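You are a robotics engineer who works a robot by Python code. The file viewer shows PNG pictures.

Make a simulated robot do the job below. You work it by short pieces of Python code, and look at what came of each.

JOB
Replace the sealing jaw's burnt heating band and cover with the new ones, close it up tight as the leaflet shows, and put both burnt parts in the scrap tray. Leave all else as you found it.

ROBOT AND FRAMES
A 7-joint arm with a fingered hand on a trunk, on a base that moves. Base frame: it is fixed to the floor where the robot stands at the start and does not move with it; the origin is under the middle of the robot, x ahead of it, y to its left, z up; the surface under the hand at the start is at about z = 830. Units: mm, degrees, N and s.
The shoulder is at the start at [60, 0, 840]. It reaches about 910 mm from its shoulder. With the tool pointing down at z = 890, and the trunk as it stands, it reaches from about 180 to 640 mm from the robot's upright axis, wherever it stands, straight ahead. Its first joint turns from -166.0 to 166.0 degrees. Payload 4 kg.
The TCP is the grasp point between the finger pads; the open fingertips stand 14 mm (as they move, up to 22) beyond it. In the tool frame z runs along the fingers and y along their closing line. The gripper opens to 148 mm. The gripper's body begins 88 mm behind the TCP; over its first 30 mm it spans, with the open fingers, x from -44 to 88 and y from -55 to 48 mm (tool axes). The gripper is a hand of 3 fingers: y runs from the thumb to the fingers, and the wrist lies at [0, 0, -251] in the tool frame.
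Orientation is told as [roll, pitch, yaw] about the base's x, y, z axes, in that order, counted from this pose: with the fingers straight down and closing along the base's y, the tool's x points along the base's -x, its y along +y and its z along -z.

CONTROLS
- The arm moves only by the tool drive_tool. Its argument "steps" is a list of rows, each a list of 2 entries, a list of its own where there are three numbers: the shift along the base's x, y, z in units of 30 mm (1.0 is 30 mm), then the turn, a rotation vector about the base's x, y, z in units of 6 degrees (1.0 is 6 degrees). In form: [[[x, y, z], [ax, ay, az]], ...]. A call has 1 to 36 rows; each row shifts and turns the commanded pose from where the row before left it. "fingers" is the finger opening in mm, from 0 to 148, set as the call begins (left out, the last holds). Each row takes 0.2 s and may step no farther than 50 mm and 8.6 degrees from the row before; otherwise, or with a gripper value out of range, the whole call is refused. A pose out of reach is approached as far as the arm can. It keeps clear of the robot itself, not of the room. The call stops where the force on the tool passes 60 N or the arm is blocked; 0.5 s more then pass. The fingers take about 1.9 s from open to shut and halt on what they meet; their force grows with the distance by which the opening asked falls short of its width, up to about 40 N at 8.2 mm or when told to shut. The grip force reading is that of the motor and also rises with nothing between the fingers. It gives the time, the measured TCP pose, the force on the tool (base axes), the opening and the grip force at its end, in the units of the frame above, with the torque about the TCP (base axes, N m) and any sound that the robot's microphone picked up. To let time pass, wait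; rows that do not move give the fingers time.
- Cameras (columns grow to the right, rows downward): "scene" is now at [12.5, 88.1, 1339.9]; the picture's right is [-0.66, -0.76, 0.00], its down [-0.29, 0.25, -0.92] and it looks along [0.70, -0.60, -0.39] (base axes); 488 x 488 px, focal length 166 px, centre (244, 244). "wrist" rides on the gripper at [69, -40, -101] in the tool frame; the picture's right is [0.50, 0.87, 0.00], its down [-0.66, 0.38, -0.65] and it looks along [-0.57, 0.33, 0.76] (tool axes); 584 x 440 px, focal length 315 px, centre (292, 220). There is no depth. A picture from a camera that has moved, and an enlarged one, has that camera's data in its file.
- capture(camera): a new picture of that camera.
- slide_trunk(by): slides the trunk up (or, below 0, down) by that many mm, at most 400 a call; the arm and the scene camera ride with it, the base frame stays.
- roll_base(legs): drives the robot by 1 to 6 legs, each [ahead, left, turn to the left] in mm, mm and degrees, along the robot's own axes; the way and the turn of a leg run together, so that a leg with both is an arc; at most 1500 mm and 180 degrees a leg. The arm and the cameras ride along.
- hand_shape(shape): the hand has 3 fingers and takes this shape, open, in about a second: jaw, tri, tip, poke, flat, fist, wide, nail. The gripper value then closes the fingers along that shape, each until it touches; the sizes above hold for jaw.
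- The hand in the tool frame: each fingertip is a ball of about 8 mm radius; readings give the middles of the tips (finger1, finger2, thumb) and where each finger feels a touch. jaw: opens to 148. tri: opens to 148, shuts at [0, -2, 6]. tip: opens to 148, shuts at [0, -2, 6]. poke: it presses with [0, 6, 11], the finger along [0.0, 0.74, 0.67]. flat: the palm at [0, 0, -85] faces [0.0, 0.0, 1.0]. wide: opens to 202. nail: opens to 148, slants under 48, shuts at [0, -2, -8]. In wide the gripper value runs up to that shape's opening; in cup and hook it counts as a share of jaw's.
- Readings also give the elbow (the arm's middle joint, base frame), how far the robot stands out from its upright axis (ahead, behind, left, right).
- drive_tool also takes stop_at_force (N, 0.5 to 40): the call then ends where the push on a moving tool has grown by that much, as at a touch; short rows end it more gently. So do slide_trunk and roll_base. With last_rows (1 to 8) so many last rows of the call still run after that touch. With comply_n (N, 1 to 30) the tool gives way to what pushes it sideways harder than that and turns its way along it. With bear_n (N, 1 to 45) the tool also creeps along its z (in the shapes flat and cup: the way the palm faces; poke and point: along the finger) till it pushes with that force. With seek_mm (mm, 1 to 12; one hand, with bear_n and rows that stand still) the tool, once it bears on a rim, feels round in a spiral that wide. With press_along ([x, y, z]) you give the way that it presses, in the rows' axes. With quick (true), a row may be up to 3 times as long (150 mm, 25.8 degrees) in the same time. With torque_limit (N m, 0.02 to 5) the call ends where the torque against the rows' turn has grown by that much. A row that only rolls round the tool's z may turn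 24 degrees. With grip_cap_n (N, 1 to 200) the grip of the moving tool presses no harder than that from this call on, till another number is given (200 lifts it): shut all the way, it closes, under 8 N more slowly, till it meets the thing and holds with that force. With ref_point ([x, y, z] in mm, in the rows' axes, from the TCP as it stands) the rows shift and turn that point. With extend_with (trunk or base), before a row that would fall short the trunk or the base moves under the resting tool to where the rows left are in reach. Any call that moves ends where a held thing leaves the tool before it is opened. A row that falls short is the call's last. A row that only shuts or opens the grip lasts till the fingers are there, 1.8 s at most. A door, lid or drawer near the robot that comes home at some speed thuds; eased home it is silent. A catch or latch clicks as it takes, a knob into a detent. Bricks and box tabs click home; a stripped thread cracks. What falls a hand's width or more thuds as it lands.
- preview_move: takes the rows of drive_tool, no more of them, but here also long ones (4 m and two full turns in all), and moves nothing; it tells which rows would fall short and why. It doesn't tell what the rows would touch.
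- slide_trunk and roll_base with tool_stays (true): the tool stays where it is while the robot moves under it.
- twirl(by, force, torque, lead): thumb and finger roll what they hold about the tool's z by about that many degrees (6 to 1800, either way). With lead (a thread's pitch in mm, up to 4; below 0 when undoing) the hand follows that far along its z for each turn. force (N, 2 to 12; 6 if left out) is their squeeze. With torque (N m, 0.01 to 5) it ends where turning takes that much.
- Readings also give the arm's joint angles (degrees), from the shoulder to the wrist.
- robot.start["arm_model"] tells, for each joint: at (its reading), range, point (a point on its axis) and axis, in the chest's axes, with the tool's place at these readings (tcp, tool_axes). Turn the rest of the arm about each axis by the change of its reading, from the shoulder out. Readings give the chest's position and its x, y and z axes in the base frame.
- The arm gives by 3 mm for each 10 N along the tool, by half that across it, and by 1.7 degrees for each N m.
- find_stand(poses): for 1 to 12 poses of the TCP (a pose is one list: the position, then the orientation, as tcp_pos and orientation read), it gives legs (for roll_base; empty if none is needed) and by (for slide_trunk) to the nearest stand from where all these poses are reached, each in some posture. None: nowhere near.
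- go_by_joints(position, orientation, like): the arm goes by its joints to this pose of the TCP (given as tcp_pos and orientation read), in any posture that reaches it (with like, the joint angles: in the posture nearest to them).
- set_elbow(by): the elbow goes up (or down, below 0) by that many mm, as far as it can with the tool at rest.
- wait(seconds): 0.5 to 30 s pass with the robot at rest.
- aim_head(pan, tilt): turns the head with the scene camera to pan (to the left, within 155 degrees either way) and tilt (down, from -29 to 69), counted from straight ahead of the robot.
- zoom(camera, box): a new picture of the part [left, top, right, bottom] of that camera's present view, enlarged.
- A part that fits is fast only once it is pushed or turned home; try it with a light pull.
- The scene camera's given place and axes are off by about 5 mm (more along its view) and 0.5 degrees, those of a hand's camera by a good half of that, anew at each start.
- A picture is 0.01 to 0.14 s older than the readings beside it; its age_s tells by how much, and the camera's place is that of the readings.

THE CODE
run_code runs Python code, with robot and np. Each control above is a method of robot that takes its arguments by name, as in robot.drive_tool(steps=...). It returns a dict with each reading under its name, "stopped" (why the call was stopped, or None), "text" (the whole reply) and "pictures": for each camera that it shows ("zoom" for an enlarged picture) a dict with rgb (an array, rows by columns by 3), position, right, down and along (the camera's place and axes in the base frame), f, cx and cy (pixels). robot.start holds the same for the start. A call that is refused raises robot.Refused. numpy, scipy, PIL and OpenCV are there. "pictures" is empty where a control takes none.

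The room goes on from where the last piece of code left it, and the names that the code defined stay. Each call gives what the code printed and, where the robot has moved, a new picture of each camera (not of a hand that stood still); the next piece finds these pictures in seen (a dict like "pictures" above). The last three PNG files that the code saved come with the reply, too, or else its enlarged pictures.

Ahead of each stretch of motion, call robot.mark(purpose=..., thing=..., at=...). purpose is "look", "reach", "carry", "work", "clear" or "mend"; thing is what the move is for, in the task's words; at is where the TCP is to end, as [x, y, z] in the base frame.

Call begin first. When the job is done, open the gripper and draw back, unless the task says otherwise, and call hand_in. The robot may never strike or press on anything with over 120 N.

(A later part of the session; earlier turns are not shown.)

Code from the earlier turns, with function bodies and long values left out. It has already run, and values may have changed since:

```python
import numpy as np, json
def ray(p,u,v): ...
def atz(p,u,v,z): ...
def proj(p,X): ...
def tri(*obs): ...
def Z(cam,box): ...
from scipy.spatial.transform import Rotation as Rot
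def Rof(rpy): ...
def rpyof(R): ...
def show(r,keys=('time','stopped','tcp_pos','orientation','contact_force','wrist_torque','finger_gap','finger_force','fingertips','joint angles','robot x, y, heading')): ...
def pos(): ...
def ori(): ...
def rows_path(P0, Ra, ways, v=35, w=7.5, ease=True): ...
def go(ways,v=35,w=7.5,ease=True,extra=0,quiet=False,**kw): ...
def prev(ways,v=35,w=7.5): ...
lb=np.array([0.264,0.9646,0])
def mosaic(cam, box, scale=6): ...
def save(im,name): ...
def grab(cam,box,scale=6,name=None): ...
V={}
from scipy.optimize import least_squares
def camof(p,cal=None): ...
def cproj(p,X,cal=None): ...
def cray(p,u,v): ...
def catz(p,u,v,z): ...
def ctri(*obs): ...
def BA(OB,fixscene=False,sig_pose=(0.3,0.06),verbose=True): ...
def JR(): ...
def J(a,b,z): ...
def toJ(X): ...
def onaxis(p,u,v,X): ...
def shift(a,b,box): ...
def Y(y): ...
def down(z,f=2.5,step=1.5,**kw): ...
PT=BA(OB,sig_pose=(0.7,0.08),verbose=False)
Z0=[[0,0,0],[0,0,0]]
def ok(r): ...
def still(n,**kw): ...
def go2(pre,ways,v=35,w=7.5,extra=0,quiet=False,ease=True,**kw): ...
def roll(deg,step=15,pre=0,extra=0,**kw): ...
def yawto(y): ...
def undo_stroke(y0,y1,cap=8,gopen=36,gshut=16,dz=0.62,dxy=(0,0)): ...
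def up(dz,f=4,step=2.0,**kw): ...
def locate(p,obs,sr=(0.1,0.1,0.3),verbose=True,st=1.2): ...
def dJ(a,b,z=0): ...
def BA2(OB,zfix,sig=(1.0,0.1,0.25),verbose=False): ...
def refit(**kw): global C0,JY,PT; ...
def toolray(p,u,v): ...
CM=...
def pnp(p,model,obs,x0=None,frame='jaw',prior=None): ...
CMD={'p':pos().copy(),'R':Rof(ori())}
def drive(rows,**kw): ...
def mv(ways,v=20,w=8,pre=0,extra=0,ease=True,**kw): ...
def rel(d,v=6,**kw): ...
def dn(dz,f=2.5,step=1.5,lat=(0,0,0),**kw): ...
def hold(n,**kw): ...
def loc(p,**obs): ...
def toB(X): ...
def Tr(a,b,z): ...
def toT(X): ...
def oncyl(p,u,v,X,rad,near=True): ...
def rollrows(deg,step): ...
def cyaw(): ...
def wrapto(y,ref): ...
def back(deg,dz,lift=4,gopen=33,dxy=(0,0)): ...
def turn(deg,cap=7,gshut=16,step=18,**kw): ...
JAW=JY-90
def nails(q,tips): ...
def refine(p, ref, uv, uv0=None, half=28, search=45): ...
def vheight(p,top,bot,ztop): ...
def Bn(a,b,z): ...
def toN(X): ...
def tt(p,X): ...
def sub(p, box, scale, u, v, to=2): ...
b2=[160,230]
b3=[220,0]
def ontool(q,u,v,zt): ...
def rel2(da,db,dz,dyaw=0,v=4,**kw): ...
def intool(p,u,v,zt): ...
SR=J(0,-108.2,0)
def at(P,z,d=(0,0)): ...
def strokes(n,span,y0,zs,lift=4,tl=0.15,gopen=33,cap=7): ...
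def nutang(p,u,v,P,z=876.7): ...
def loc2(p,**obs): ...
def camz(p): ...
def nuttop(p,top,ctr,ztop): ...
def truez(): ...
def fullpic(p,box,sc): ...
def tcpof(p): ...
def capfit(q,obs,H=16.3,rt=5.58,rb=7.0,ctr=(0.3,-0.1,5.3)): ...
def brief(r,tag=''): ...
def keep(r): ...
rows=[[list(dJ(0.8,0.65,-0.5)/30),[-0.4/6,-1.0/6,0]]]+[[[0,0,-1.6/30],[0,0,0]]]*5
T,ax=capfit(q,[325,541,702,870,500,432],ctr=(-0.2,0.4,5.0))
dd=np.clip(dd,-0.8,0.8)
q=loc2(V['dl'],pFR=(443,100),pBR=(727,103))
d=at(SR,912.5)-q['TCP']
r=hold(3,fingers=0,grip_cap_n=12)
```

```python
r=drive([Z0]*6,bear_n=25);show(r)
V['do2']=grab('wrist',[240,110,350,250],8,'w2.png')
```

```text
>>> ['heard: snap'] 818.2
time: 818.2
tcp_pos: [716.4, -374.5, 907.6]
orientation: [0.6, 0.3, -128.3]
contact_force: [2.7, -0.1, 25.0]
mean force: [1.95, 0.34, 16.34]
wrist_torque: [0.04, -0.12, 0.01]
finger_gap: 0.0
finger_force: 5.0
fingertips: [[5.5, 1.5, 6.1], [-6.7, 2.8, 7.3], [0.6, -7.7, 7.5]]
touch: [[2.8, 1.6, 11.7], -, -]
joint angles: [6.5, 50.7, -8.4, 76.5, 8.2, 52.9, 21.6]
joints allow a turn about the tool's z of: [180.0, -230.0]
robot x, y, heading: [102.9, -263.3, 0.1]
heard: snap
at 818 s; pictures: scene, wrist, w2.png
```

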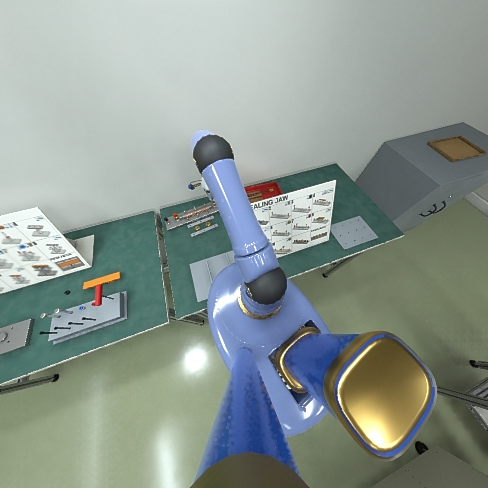

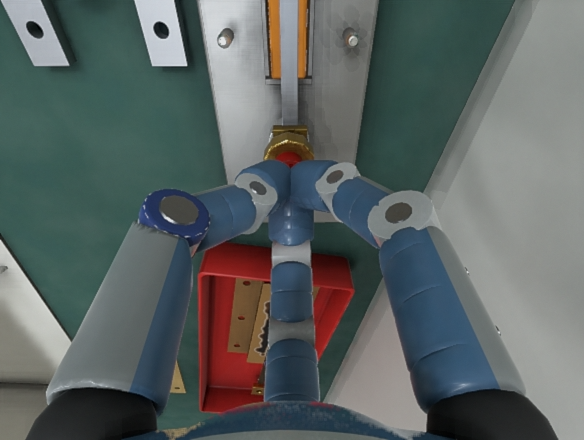

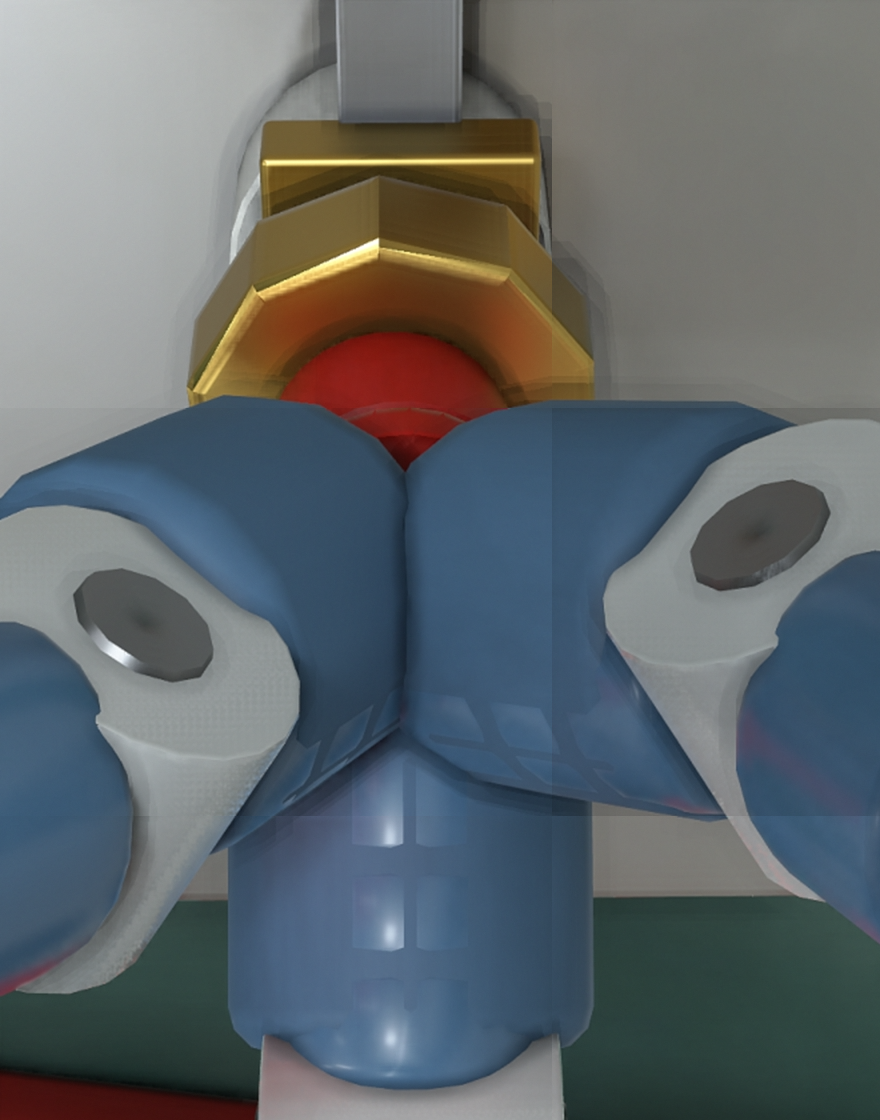

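```python
r=drive([[[0,0,6/30],[0,0,0]],[[0,0,6/30],[0,0,0]]]);
r=hold(2,fingers=24,grip_cap_n=5)
CMD['p']=pos().copy();CMD['R']=Rof(ori())
r=ok(mv([(at(SR,895.5),Y(-128.3))],v=6))
r=hold(4,fingers=6,grip_cap_n=5)
r=drive([[[0,0,0.9/30],[0,0,0]]]*2+[Z0]*3);show(r)
V['dp2']=grab('wrist',[240,110,350,250],8,'w2.png')
```

```text
time: 820.2
tcp_pos: [715.6, -374.5, 909.8]
orientation: [0.0, 0.0, -128.3]
contact_force: [-0.8, 1.2, -0.1]
mean force: [0.25, 0.17, 0.8]
wrist_torque: [-0.02, -0.01, 0.01]
finger_gap: 24.4
finger_force: 0.1
fingertips: [[16.8, 9.7, 6.1], [-17.2, 10.0, 6.2], [0.2, -20.4, 6.1]]
joint angles: [6.5, 50.4, -8.5, 76.6, 8.0, 53.6, 21.7]
joints allow a turn about the tool's z of: [180.0, -230.0]
robot x, y, heading: [102.9, -263.3, 0.1]
 821.3 [715.3, -374.7, 894.3] [0.0, 0.0, -128.3] F [-0.5, 0.2, -0.4] T 0.01 gap 24.4 0.0  
time: 822.9
tcp_pos: [715.3, -374.4, 894.6]
orientation: [0.0, 0.0, -128.3]
contact_force: [-0.4, 0.2, 0.2]
mean force: [0.03, 0.67, 0.08]
wrist_torque: [-0.04, 0.02, 0.03]
finger_gap: 10.4
finger_force: 3.4
fingertips: [[12.3, 7.2, 5.6], [-10.4, 5.8, 5.2], [-0.2, -14.5, 5.7]]
touch: [[6.8, 3.9, 5.7], [-5.6, 4.0, 6.3], [0.0, -8.1, 5.7]]
joint angles: [6.6, 51.8, -8.3, 76.6, 8.2, 52.2, 21.6]
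joints allow a turn about the tool's z of: [180.0, -230.0]
robot x, y, heading: [102.9, -263.3, 0.1]
time: 824.0
tcp_pos: [715.3, -374.1, 895.7]
orientation: [0.0, 0.0, -128.3]
contact_force: [-0.6, 0.3, -2.4]
mean force: [0.28, 0.57, -2.68]
wrist_torque: [0.0, -0.01, 0.01]
finger_gap: 10.3
finger_force: 4.9
fingertips: [[12.3, 7.2, 5.6], [-10.4, 5.8, 5.2], [-0.2, -14.5, 5.7]]
touch: [[7.4, 4.6, 6.1], [-5.8, 3.1, 6.2], [0.4, -7.4, 6.6]]
joint angles: [6.5, 51.8, -8.3, 76.6, 8.2, 52.3, 21.6]
joints allow a turn about the tool's z of: [180.0, -230.0]
robot x, y, heading: [102.9, -263.3, 0.1]
at 824 s; pictures: scene, wrist, w2.png
```

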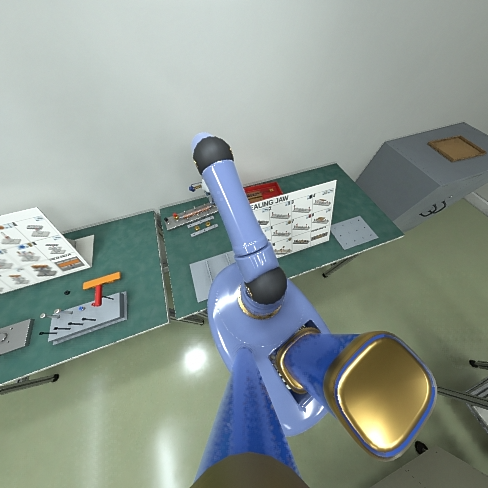

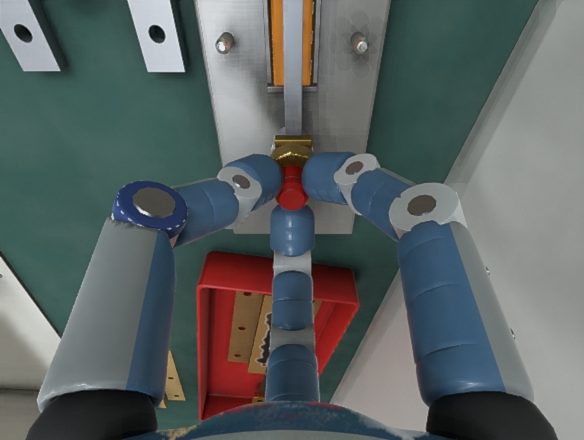

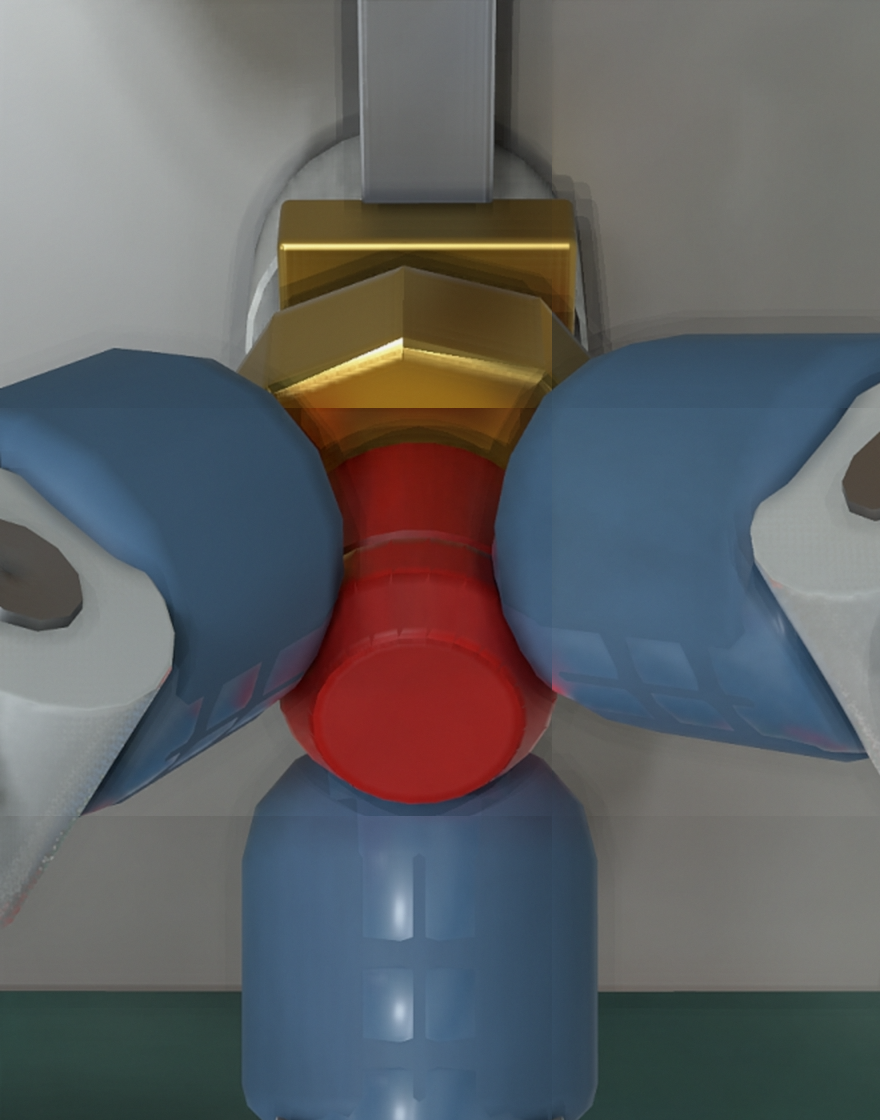

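```python
print(CM)
for k,pts in [('bh',[(135,296),(133,427),(131,523)]),('bi',[(15,442),(34,563),(46,649)]),('bj',[(12,411),(30,545),(43,638)]),('da',[(424,719),(402,766),(385,804)])]:
    X=[catz(V[k],u,v,832) for u,v in pts];d=X[0]-X[2]
    print(k,[toB(x)[:2].round(1).tolist() for x in X],X[1].round(1),np.degrees(np.arctan2(d[1],d[0]))-90)
p=V['da']
print('plate corner',toB(catz(p,170,218,833)),'support foot',toB(catz(p,0,430,833)),toB(catz(p,130,462,833)))
def onb(p,u,v,b):
    o,d=cray(p,u,v);t=(b-o@lb)/(d@lb);return toB(o+t*d)
bs=toB(catz(p,130,462,833))[1];print('support back edge',onb(p,0,573,bs), onb(V['bk'],660,658,bs),onb(V['bk'],648,790,bs))
print(robot.start['arm_model'].keys() if isinstance(robot.start['arm_model'],dict) else robot.start['arm_model'])
```

```text
{'tFL': (-14.3, 74, 12.3), 'tBL': (14.3, 74, 12.3), 'tFR': (-14.3, -74, 12.3), 'tBR': (14.3, -74, 12.3), 'fBL': (37.4, 74, 2), 'fFR': (-37.4, -74, 2), 'fFL': (-37.4, 74, 2), 'fBR': (37.4, -74, 2), 'hFL': (-28, 58.1, 2), 'hBL': (28, 58.1, 2), 'hFR': (-28, -58.1, 2), 'hBR': (28, -58.1, 2), 'hF': (-28, 0, 2), 'hB': (28, 0, 2)}
bh [[674.9, -461.8], [675.6, -519.9], [676.0, -577.6]] [ 514.3 -679.8  832. ] -14.787189348159231
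bi [[674.9, -463.2], [675.9, -521.7], [676.4, -580.0]] [ 514.2 -681.5  832. ] -14.59195916069011
bj [[676.4, -459.5], [676.7, -517.3], [677.1, -574.4]] [ 516.1 -677.5  832. ] -14.957345746408805
da [[674.4, -461.5], [674.7, -519.5], [675.5, -577.5]] [ 513.6 -679.2  832. ] -14.768440510551102
plate corner [ 572.8 -243.2  833. ] support foot [ 524.8 -328.   833. ] [ 558.5 -328.   833. ]
support back edge [ 551.  -328.   875.5] [ 563.5 -328.   830.7] [ 548.1 -328.   911.9]
dict_keys(['at', 'range', 'point', 'axis', 'slides', 'tcp', 'tool_axes'])
at 824 s; pictures: none, as the robot has not moved
```

```python
NC=np.array([487.2,-672.2,0]);NY=-14.8
def Cn(a,b,z):
    t=np.radians(NY);return NC+np.array([np.cos(t)*a-np.sin(t)*b,np.sin(t)*a+np.cos(t)*b,z])
def toC(X):
    t=np.radians(NY);d=np.array(X)-NC;return np.array([np.cos(t)*d[0]+np.sin(t)*d[1],-np.sin(t)*d[0]+np.cos(t)*d[1],X[2]])
robot.mark(purpose='clear',thing='right red cap',at=list(map(float,at(SR,918))))
r=ok(mv([(at(SR,918),None)],v=10,pre=1,fingers=30))
robot.mark(purpose='reach',thing='new cover',at=list(map(float,Cn(8.7,11.5,832))))
r=ok(mv([([690,-410,935],Y(-122)),([610,-520,935],Y(-111))],v=32))
r=keep(robot.hand_shape(shape='nail'));brief(r)
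rows=rows_path(CMD['p'],CMD['R'],[(Cn(25,40,925),Y(NY-90-1)),(Cn(8.7,11.5,895),Y(NY-90)),(Cn(8.7,11.5,832),Y(NY-90))],20,8)
print(robot.preview_move(steps=rows)['text'])
r=ok(mv([(Cn(25,40,925),Y(NY-90-1)),(Cn(8.7,11.5,895),Y(NY-90))],v=22,fingers=47,grip_cap_n=6));print(r['elbow'],r['joint angles'])
V['dq']=grab('wrist',[0,0,584,440],2,'w.png')
V['sdq']=grab('scene',[230,110,340,250],8,'s.png')
```

```text
826.1 [715.4, -373.8, 917.3] [0.1, 0.0, -128.3] F [-0.5, 0.2, -0.3] T -0.02 gap 30.1 0.1  
 828.1 [610.7, -520.9, 934.9] [-0.2, -0.3, -110.8] F [-0.7, 0.5, -0.3] T 0.0 gap 30.1 0.2  
 829.0 [610.9, -520.7, 934.9] [-0.1, -0.4, -110.8] F [-1.0, 0.3, 0.6] T -0.06 gap 140.7 0.1  
every row is in reach
fingertips at the last pose, as now bent (base frame): [[555.0, -606.0, 826.0], [520.0, -741.0, 825.0], [419.0, -643.0, 826.0]]
 831.5 [497.2, -663.7, 895.4] [-0.3, 0.0, -104.4] F [0.1, 1.4, -0.6] T 0.02 gap 48.0 0.0  
[343.4, -460.9, 1347.3] [47.6, 45.8, -3.9, 88.5, 3.8, 46.1, -38.4]
at 832 s; pictures: scene, wrist, w.png, s.png
```

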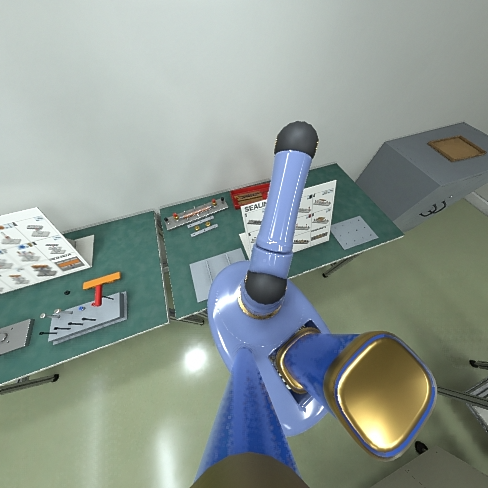

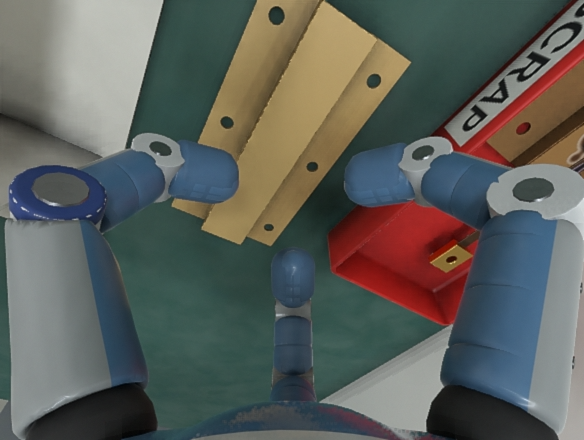

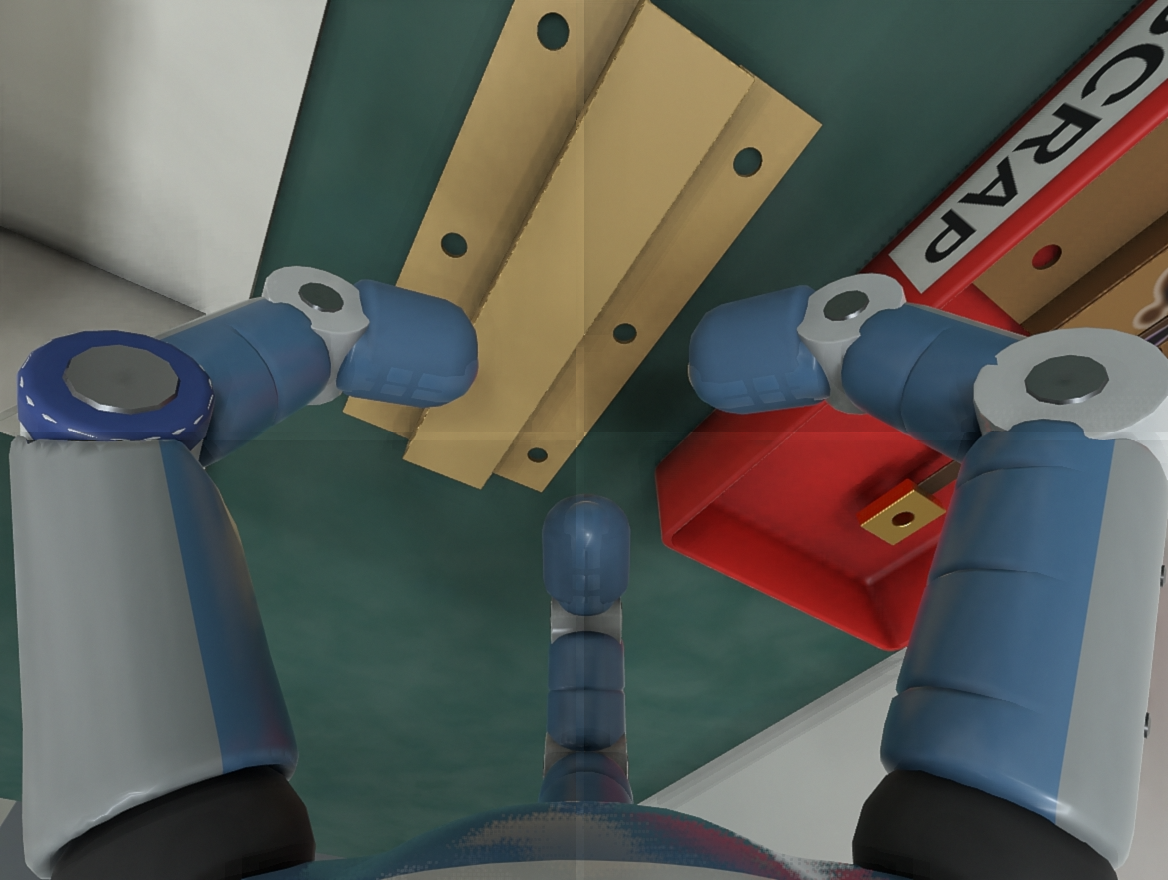

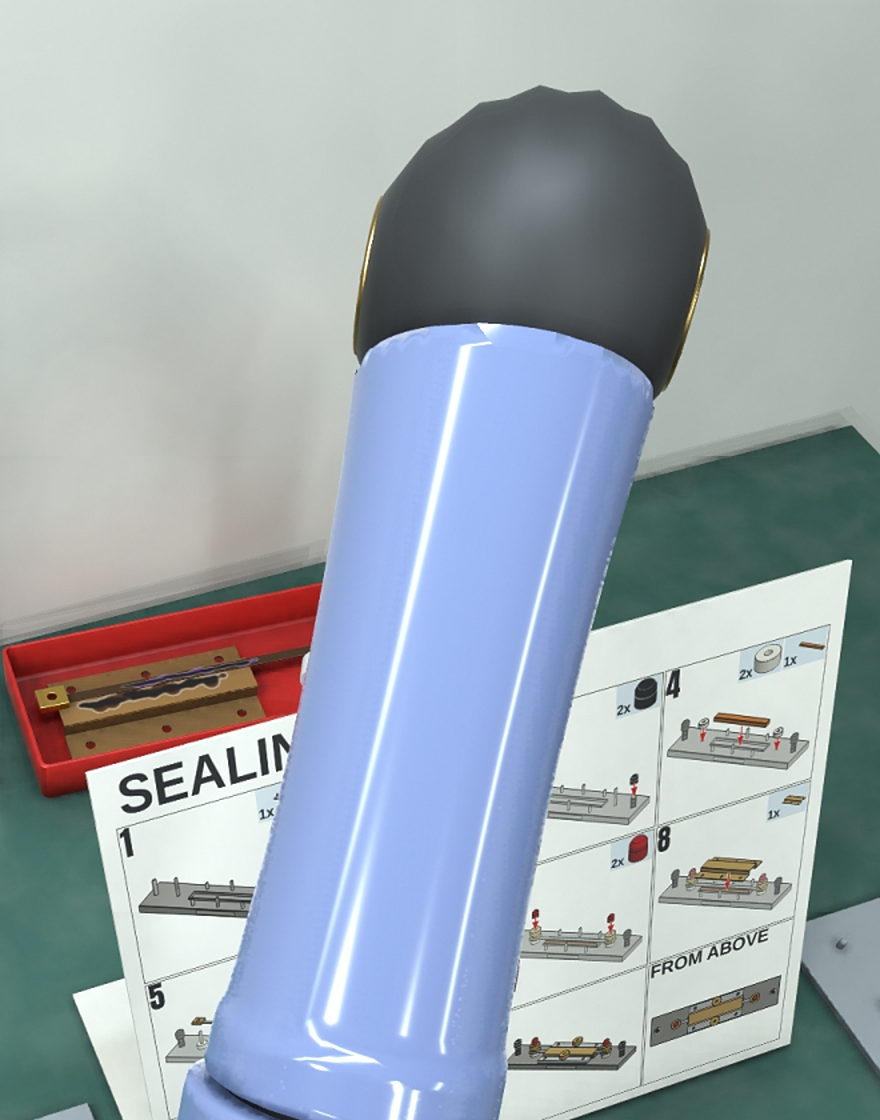

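```python
def pnpW(p,obs,x0,model=CM,w=None):
    def T(x): return Rot.from_euler('xyz',x[3:],degrees=True).as_matrix(),x[:3]
    def res(x):
        R,t=T(x);o=np.concatenate([cproj(p,R@np.array(model[k],float)+t)-uv for k,uv in obs.items()])
        return o if w is None else np.r_[o,x[3:5]*w]
    s=least_squares(res,np.array(x0,float));print('pose',s.x.round(2).tolist(),'res',s.fun.round(1).tolist());return s.x
p=V['dq']
x=pnpW(p,dict(hFL=(553,31),hF=(454,245),hBL=(748,162),hB=(624,333),hBR=(538,455),fBL=(822,125),fBR=(542,491),tFR=(403,459),tBR=(481,489)),[487,-672,830,0,0,-14.8],w=5)
print(toC(x[:3]),toC(tcpof(p)),toC(CMD['p']),p['ori'])
```

```text
pose [488.42, -673.5, 829.65, 0.11, -0.01, -14.7] res [0.4, 0.3, 0.2, 0.5, 0.5, 0.2, 1.0, 0.8, -0.2, 0.1, -1.0, -1.5, -1.3, 0.3, 0.2, -0.3, -0.2, -0.1, 0.6, -0.0]
[  1.5  -0.9 829.7] [  8.9  10.5 894.2] [  8.7  11.5 895. ] [  -0.3    0.  -104.4]
at 832 s; pictures: none, as the robot has not moved
```

```python
t=CMD['p']+Cn(1.3,0.1,0)-Cn(0,0,0)
r=ok(mv([(at(t,875),Y(-105.1)),(at(t,839),Y(-105.1))],v=12,stop_at_force=8))
r=dn(10,f=3,step=1.5)
V['dr']=grab('wrist',[0,0,584,440],2,'w.png')
```

```text
834.2 [499.7, -663.6, 839.1] [-0.4, 0.0, -105.1] F [0.2, -1.3, 0.1] T 0.01 gap 48.0 0.1  
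time: 836.1
tcp_pos: [499.7, -664.4, 831.9]
orientation: [-0.2, 0.0, -105.1]
contact_force: [-0.6, 0.7, 0.3]
wrist_torque: [-0.03, -0.01, -0.02]
finger_gap: 48.2
finger_force: 0.0
fingertips: [[27.4, 16.1, -8.3], [-27.1, 16.1, -8.8], [-0.1, -32.6, -8.5]]
touch: [[21.2, 17.3, 0.1], [-22.4, 15.1, -0.3], -]
joint angles: [47.7, 53.2, -3.5, 87.3, 4.2, 39.9, -38.0]
joints allow a turn about the tool's z of: [250.0, -170.0]
robot x, y, heading: [102.9, -263.3, 0.1]
stopped in row 7: the force on the tool changed by as much as was asked; the commanded pose now lies on the row's line, as far along as the tool got
at 836 s; pictures: scene, wrist, w.png
```

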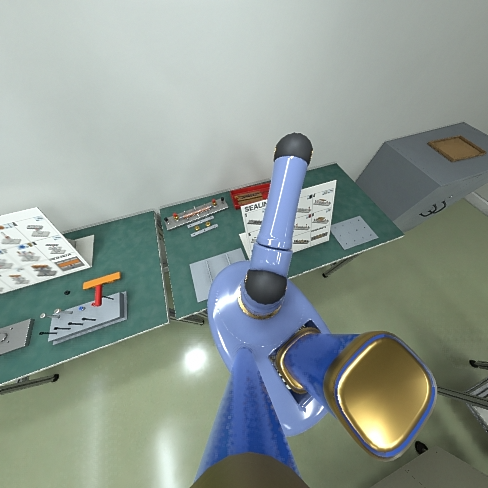

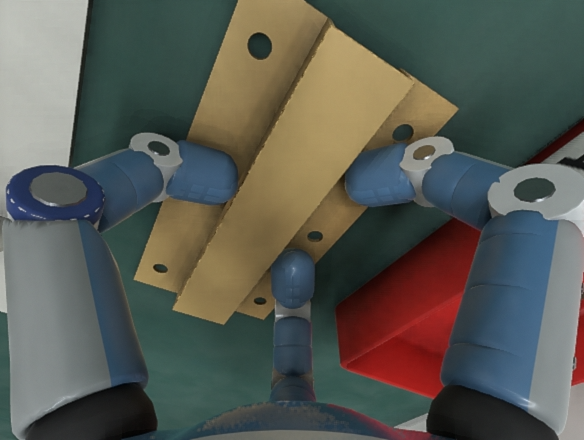

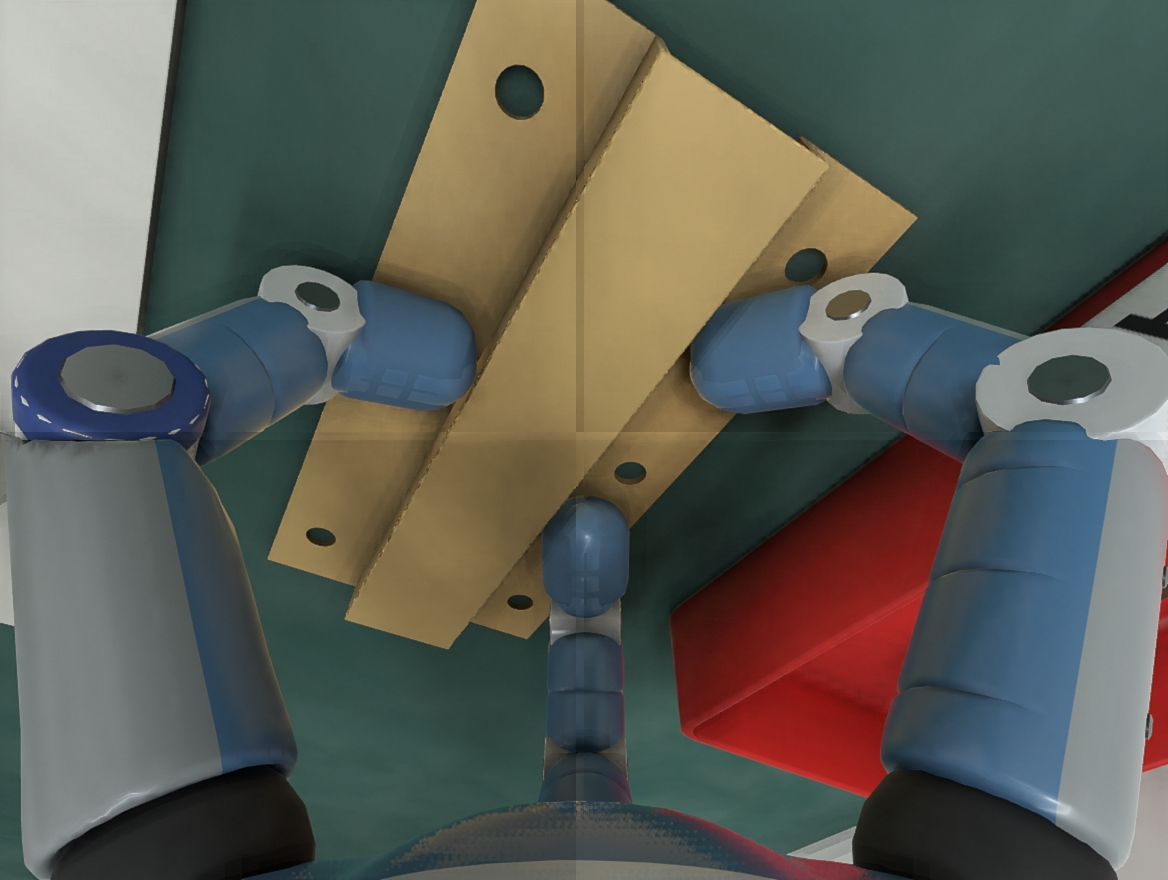

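```python
r=hold(5,fingers=28,grip_cap_n=6,bear_n=3)
robot.mark(purpose='carry',thing='new cover',at=list(map(float,J(8.7,11.5,848))))
r=mv([(CMD['p']+[0,0,24],None)],v=6);show(r)
V['ds']=grab('wrist',[0,0,584,440],2,'w.png')
```

```text
time: 837.8
tcp_pos: [500.2, -662.0, 830.2]
orientation: [-0.5, 0.1, -105.1]
contact_force: [-0.1, -0.6, 4.6]
mean force: [0.69, 0.54, 1.97]
wrist_torque: [0.02, 0.05, -0.03]
finger_gap: 39.5
finger_force: 5.8
fingertips: [[16.8, 11.9, -8.9], [-18.0, 11.9, -9.0], [1.3, -28.8, -8.1]]
touch: [[16.0, 4.9, -5.7], [-16.8, 5.9, -6.0], [0.1, -23.0, -5.2]]
joint angles: [47.6, 53.4, -3.6, 87.1, 4.2, 40.0, -37.9]
joints allow a turn about the tool's z of: [250.0, -170.0]
robot x, y, heading: [102.9, -263.3, 0.1]
 839.5 [499.9, -663.6, 853.0] [-0.4, 0.1, -105.1] F [0.5, 0.7, -0.1] T 0.04 gap 38.8 5.5  
time: 839.5
tcp_pos: [499.9, -663.6, 853.0]
orientation: [-0.4, 0.1, -105.1]
contact_force: [0.5, 0.7, -0.1]
wrist_torque: [0.03, 0.0, 0.04]
finger_gap: 38.8
finger_force: 5.5
fingertips: [[17.2, 10.9, -8.3], [-17.8, 10.5, -8.6], [0.2, -30.5, -8.3]]
touch: [[15.5, 5.4, -5.4], [-17.7, 4.7, -3.8], [-0.8, -23.9, -7.0]]
joint angles: [47.6, 50.6, -3.7, 87.8, 4.1, 42.0, -37.9]
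joints allow a turn about the tool's z of: [250.0, -170.0]
robot x, y, heading: [102.9, -263.3, 0.1]
at 839 s; pictures: scene, wrist, w.png
```

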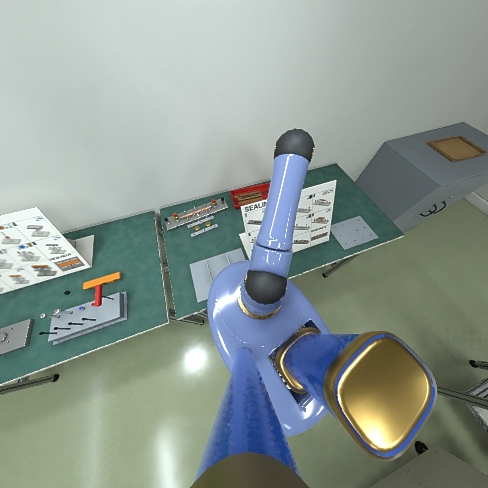

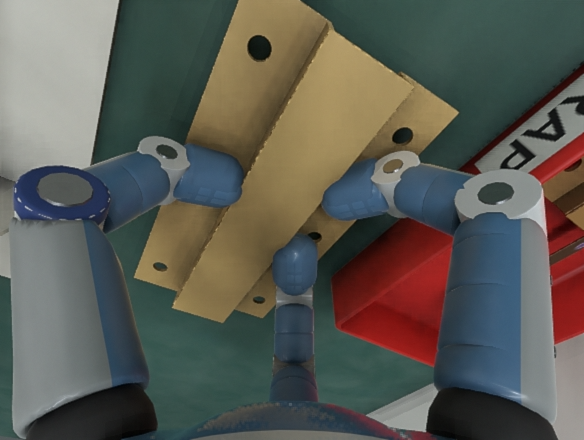

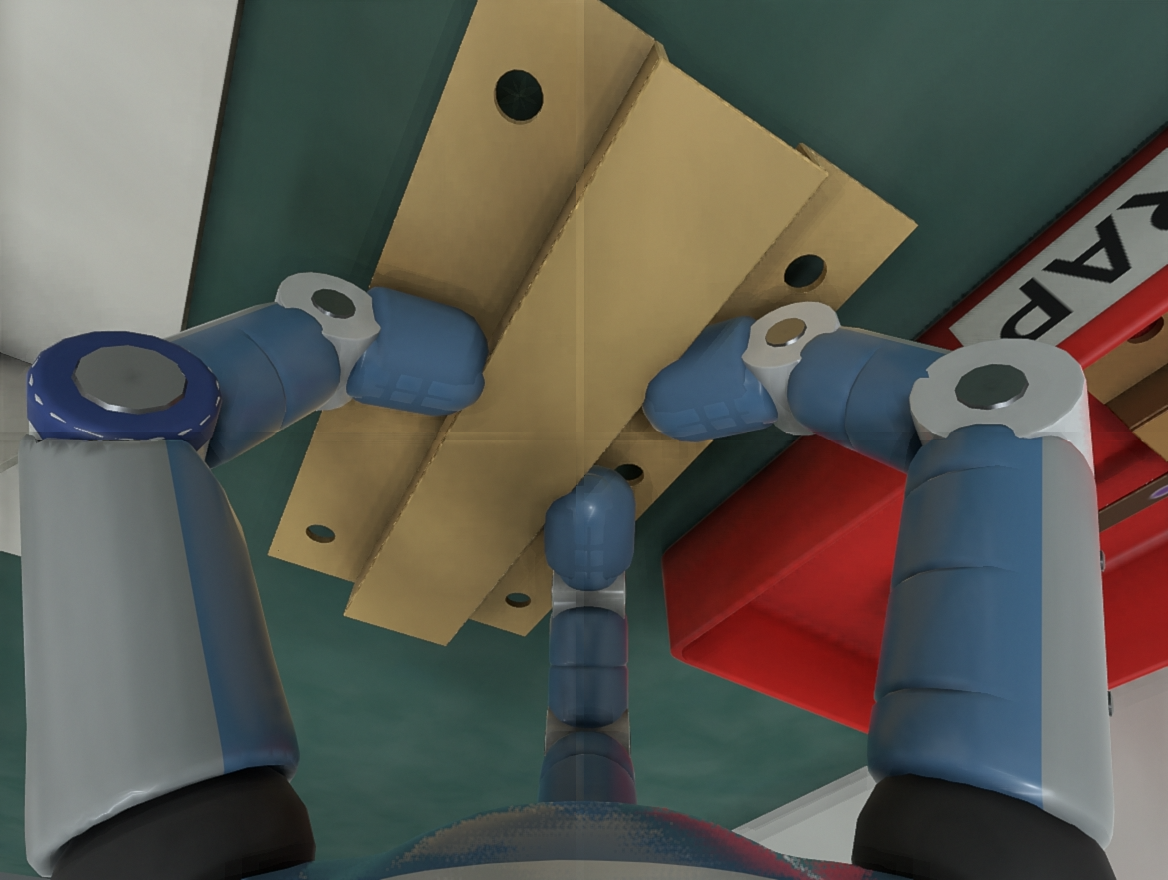

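```python
r=ok(mv([(Cn(12,25,900),Y(-105)),([590,-500,916],Y(-102)),(J(-25,-30,915),Y(JAW-0.4)),(J(8.9,11.5,900),Y(JAW-0.4)),(J(8.9,11.5,878),Y(JAW-0.4))],v=20));show(r)
V['dt']=grab('wrist',[0,0,584,440],2,'w.png')
V['sdt']=grab('scene',[165,190,215,235],22,'s.png')
```

```text
845.5 [743.3, -258.1, 877.1] [0.5, 0.0, -98.2] F [-0.6, -0.7, -1.1] T 0.0 gap 39.3 6.1  
time: 845.5
tcp_pos: [743.3, -258.1, 877.1]
orientation: [0.5, 0.0, -98.2]
contact_force: [-0.6, -0.7, -1.1]
wrist_torque: [0.0, -0.01, 0.0]
finger_gap: 39.3
finger_force: 6.1
fingertips: [[17.2, 10.9, -8.3], [-17.8, 10.5, -8.6], [0.2, -30.5, -8.3]]
touch: [[16.8, 4.9, -4.9], [-16.5, 5.6, -5.3], [-0.2, -24.6, -7.7]]
joint angles: [-1.3, 55.5, -1.9, 72.2, 2.0, 51.9, 7.3]
joints allow a turn about the tool's z of: [190.0, -210.0]
robot x, y, heading: [102.9, -263.3, 0.1]
at 846 s; pictures: scene, wrist, w.png, s.png
```

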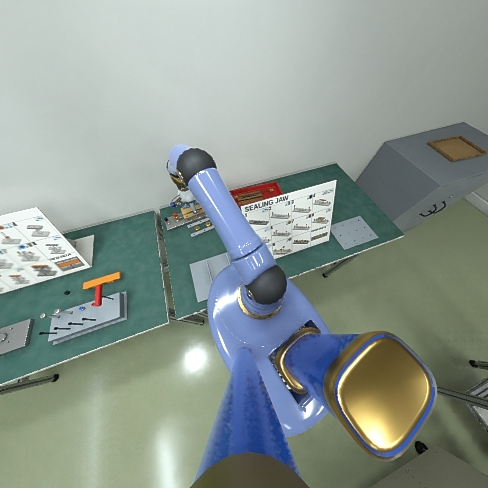

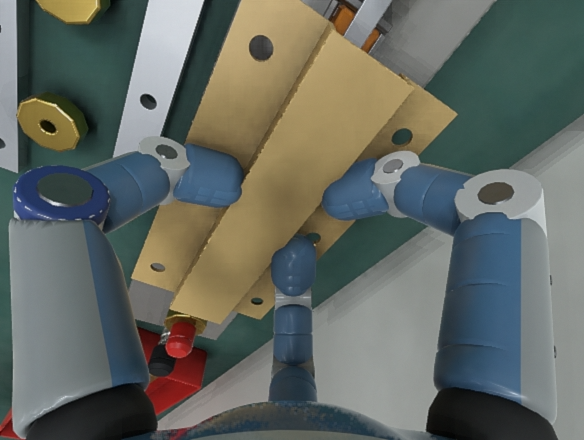

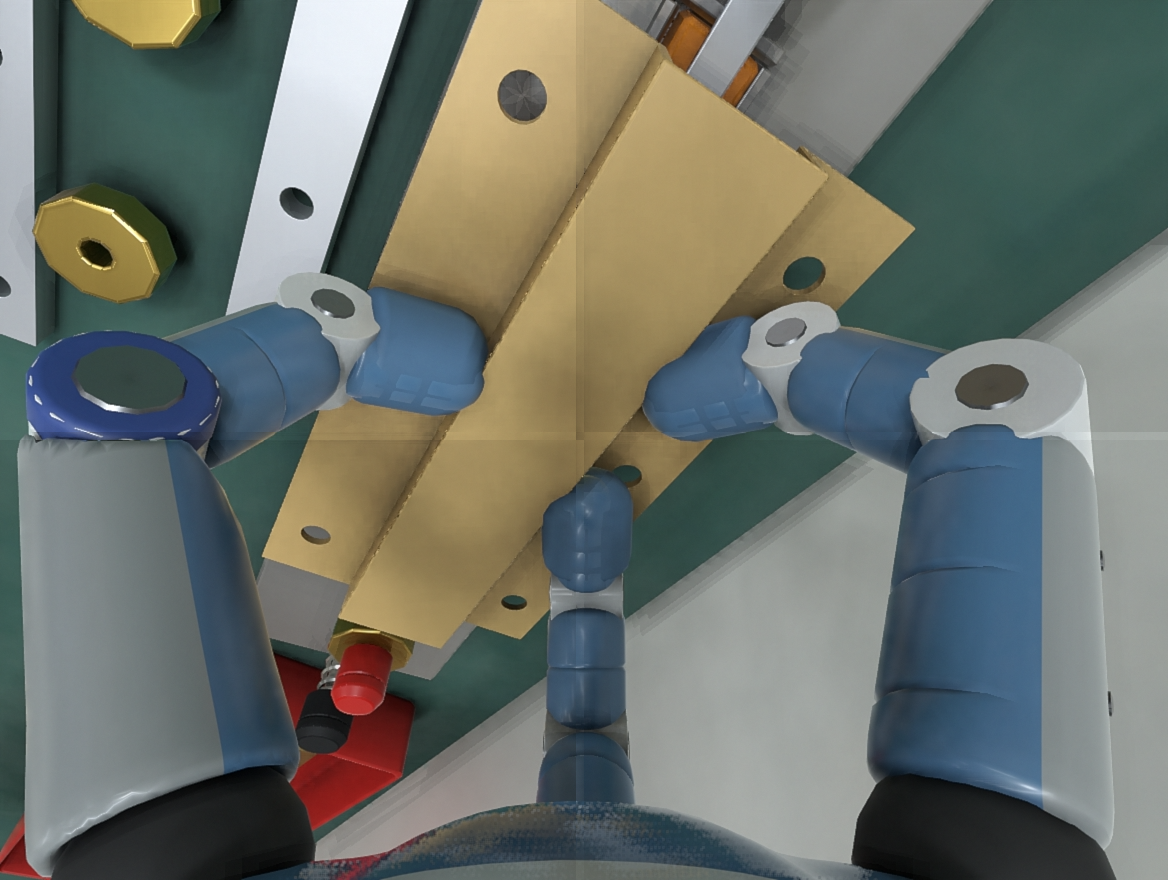

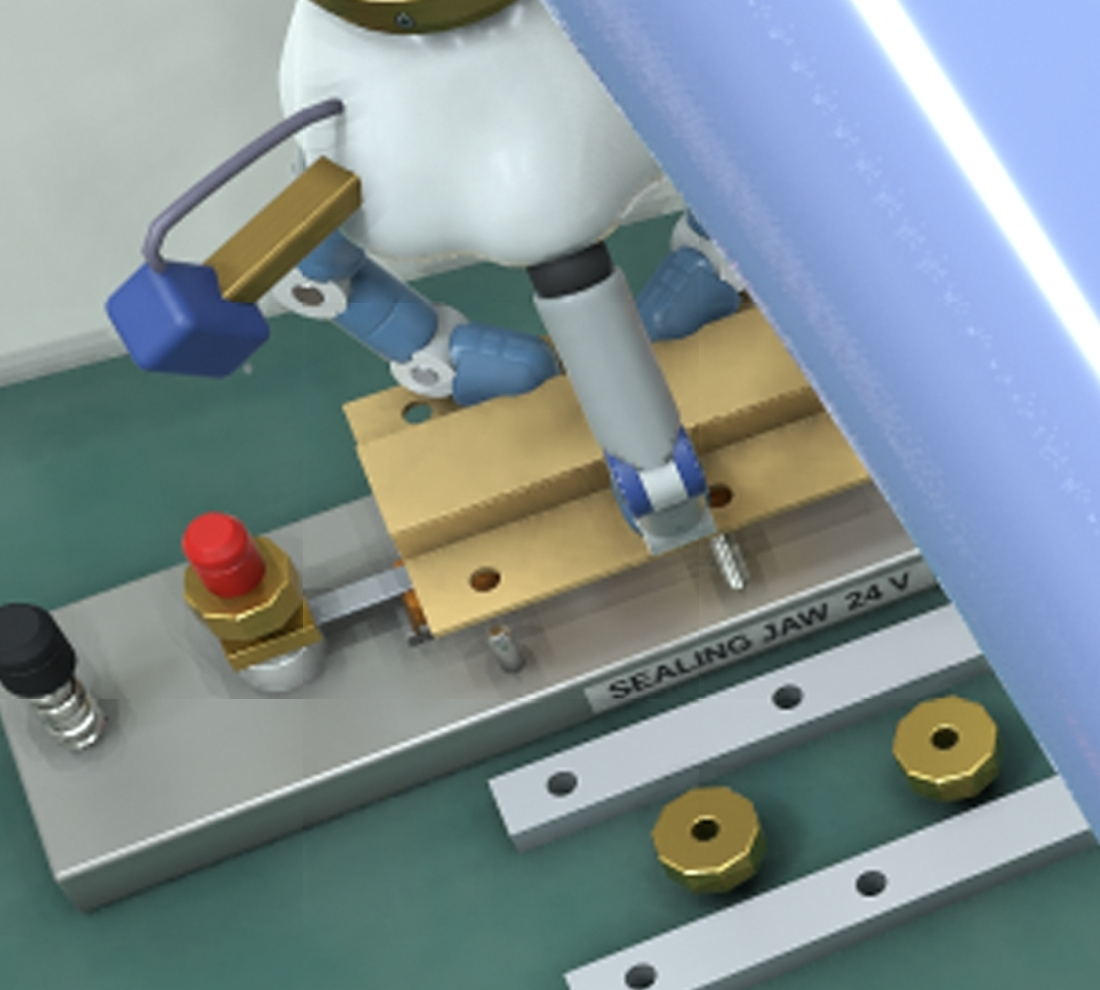

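```python
qb=locate(V['bp'],[(PT['studF'],)+sub(0,b3,5,82,632),(PT['pBL'],)+sub(0,b3,5,937,352),(PT['insR'],)+sub(0,b2,10,558,287)],verbose=False)
qs=locate(V['bs'],[(PT['studF'],464,265),(PT['pBL'],813,146),(PT['studR'],411,606)],verbose=False)
for nm,a_,b_,z in [('pkF',(194,182),(180,194),846.3),('sBc',(371,138),(360,147),837.5),('sBr',(314,312),(306,324),837.5),('sFr',(97,214),(82,228),837.5)]:
    A=catz(qb,*a_,z);B=catz(qs,*b_,z);PT[nm]=(A+B)/2;print(nm,toJ(A),toJ(B))
PT['capRt']=J(0,-108.2,894.1);PT['capLt']=J(0,108.2,894.1)
V['dt2']=grab('wrist',[130,270,250,390],8,'w2.png')
V['dt3']=grab('wrist',[300,0,480,120],6,'w3.png')
```

```text
pkF [-95.6 -28.7 846.3] [-95.9 -28.5 846.3]
sBc [-60.9   0.4 837.5] [-61.1   0.7 837.5]
sBr [-61.  -57.7 837.5] [-61.2 -57.6 837.5]
sFr [-121.   -56.9  837.5] [-121.7  -57.1  837.5]
at 846 s; pictures: w2.png, w3.png
```

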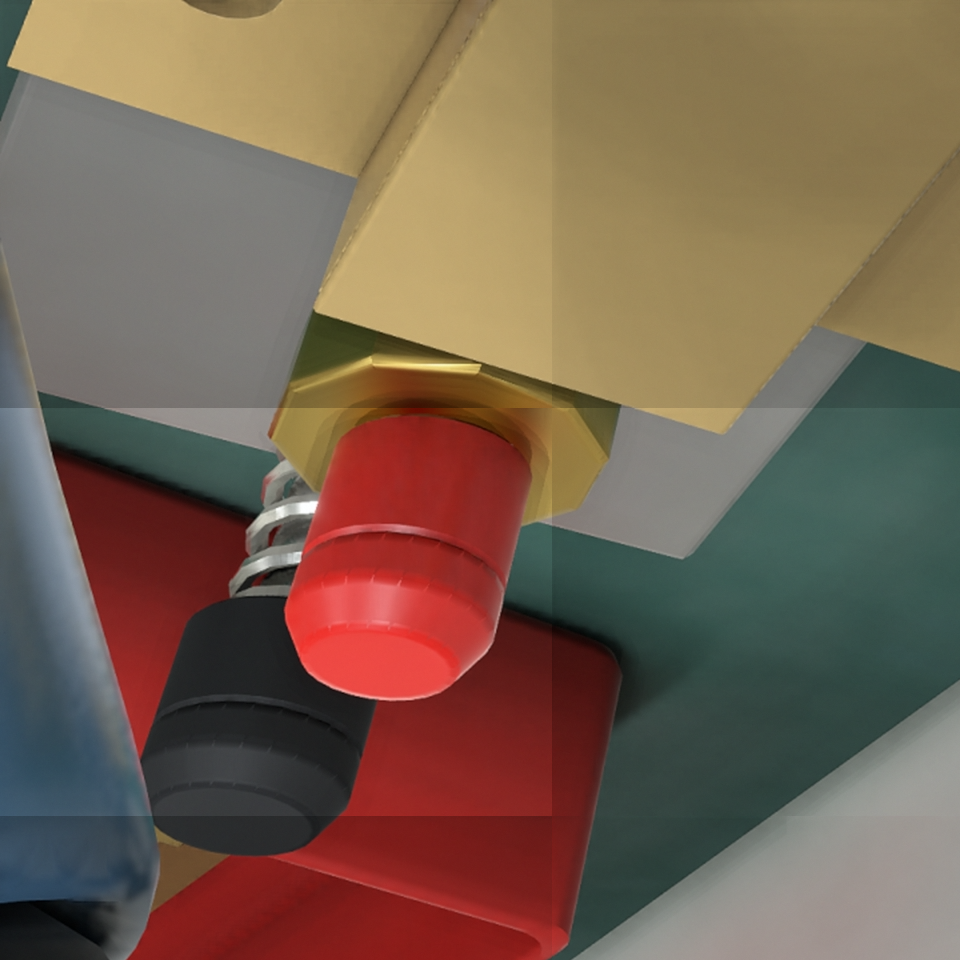

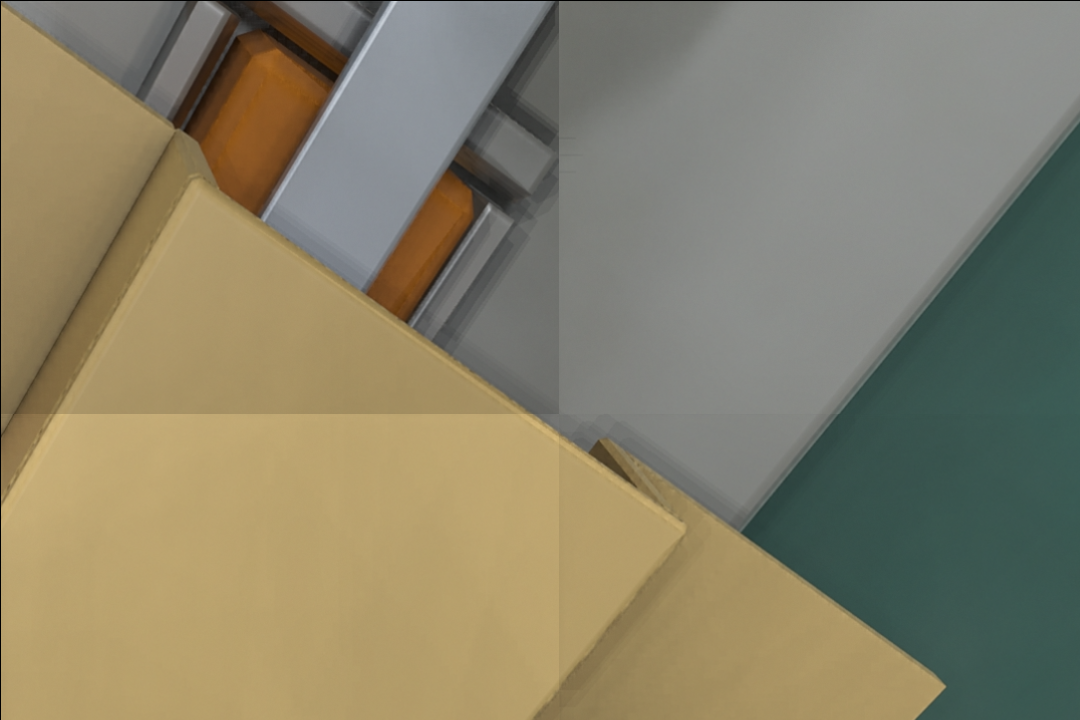

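```python
b4=[130,270]
PT['blkRt']=J(0,-158.3,886.3)
q=loc2(V['dt'],capRt=sub(0,b4,8,379,665),blkRt=sub(0,b4,8,237,821),pkF=(96,254),sBc=(296,203))
print('back edge of base',[toJ(catz(q,*sub(0,[300,0],6,u,v),845.3)) for u,v in [(1078,125),(745,530)]],toJ(catz(q,*sub(0,b4,8,688,557),845.3)))
x,P=pnp(q,CM,dict(hFL=(522,95),hBL=(804,273),hFR=(316,535),hBR=(514,602),fBL=(915,229),fBR=(521,638),fFR=(262,556),tFR=(338.5,617),tBR=(441,648),tBL=(828,175)),x0=[0,0,875,0,0,0])
print({k:P[k].round(1).tolist() for k in ['hF','hB','hFL','hBL','hFR','hBR']})
s=V['sdt']
print('scene: stud top?, pFL',toJ(catz(s,500,633,859.3)),'capL',toJ(catz(s,211,535,894.1)))
for z in (P['hFL'][2],):
    print('hFL',toJ(catz(s,484,579,z)),'hF',toJ(catz(s,718,496,P['hF'][2])),'hBL',toJ(catz(s,416,412,P['hBL'][2])))
```

```text
res [[0.4, 0.5], [0.0, -1.1], [-0.8, 0.0], [0.4, 0.6]] tcp(jaw) [  9.8   9.3 876.6] rpy [  0.5   0.  -98.1] true-cmd [ 0.9 -2.2 -1.4]
back edge of base [array([ 39.1,  95.8, 845.3]), array([ 39.2,  68. , 845.3])] [  39.  -173.5  845.3]
pose (jaw a,b,z, rot about a,b,z) [-0.26, -3.17, 874.93, 0.21, -0.91, -0.56] res [-0.5, 0.9, 0.7, 2.2, -0.4, -0.3, -0.1, 0.5, -1.0, -2.7, -2.4, 0.4, 2.0, 0.3, 0.1, -0.4, -0.5, -0.5, 1.4, -0.4]
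{'hF': [-28.3, -2.9, 876.5], 'hB': [27.7, -3.5, 877.4], 'hFL': [-27.7, 55.2, 876.7], 'hBL': [28.3, 54.6, 877.6], 'hFR': [-28.9, -61.0, 876.3], 'hBR': [27.1, -61.5, 877.2]}
scene: stud top?, pFL [-27.9  58.  859.3] capL [  0.4 108.8 894.1]
hFL [-25.7  55.8 876.7] hF [-26.7  -2.7 876.5] hBL [ 30.5  55.3 877.6]
at 846 s; pictures: none, as the robot has not moved
```

```python
r=rel2(-0.1,3.0,-5,0.65,v=2.5)
V['du']=grab('wrist',[0,0,584,440],2,'w.png')
V['du2']=grab('wrist',[130,270,250,390],8,'w2.png')
V['sdu']=grab('scene',[165,190,215,235],22,'s.png')
```

```text
846.7 [741.7, -256.6, 873.0] [0.2, -0.4, -97.8] F [0.6, -1.0, -0.1] T 0.03 gap 39.3 6.0
at 847 s; pictures: scene, wrist, w.png, w2.png, s.png
```

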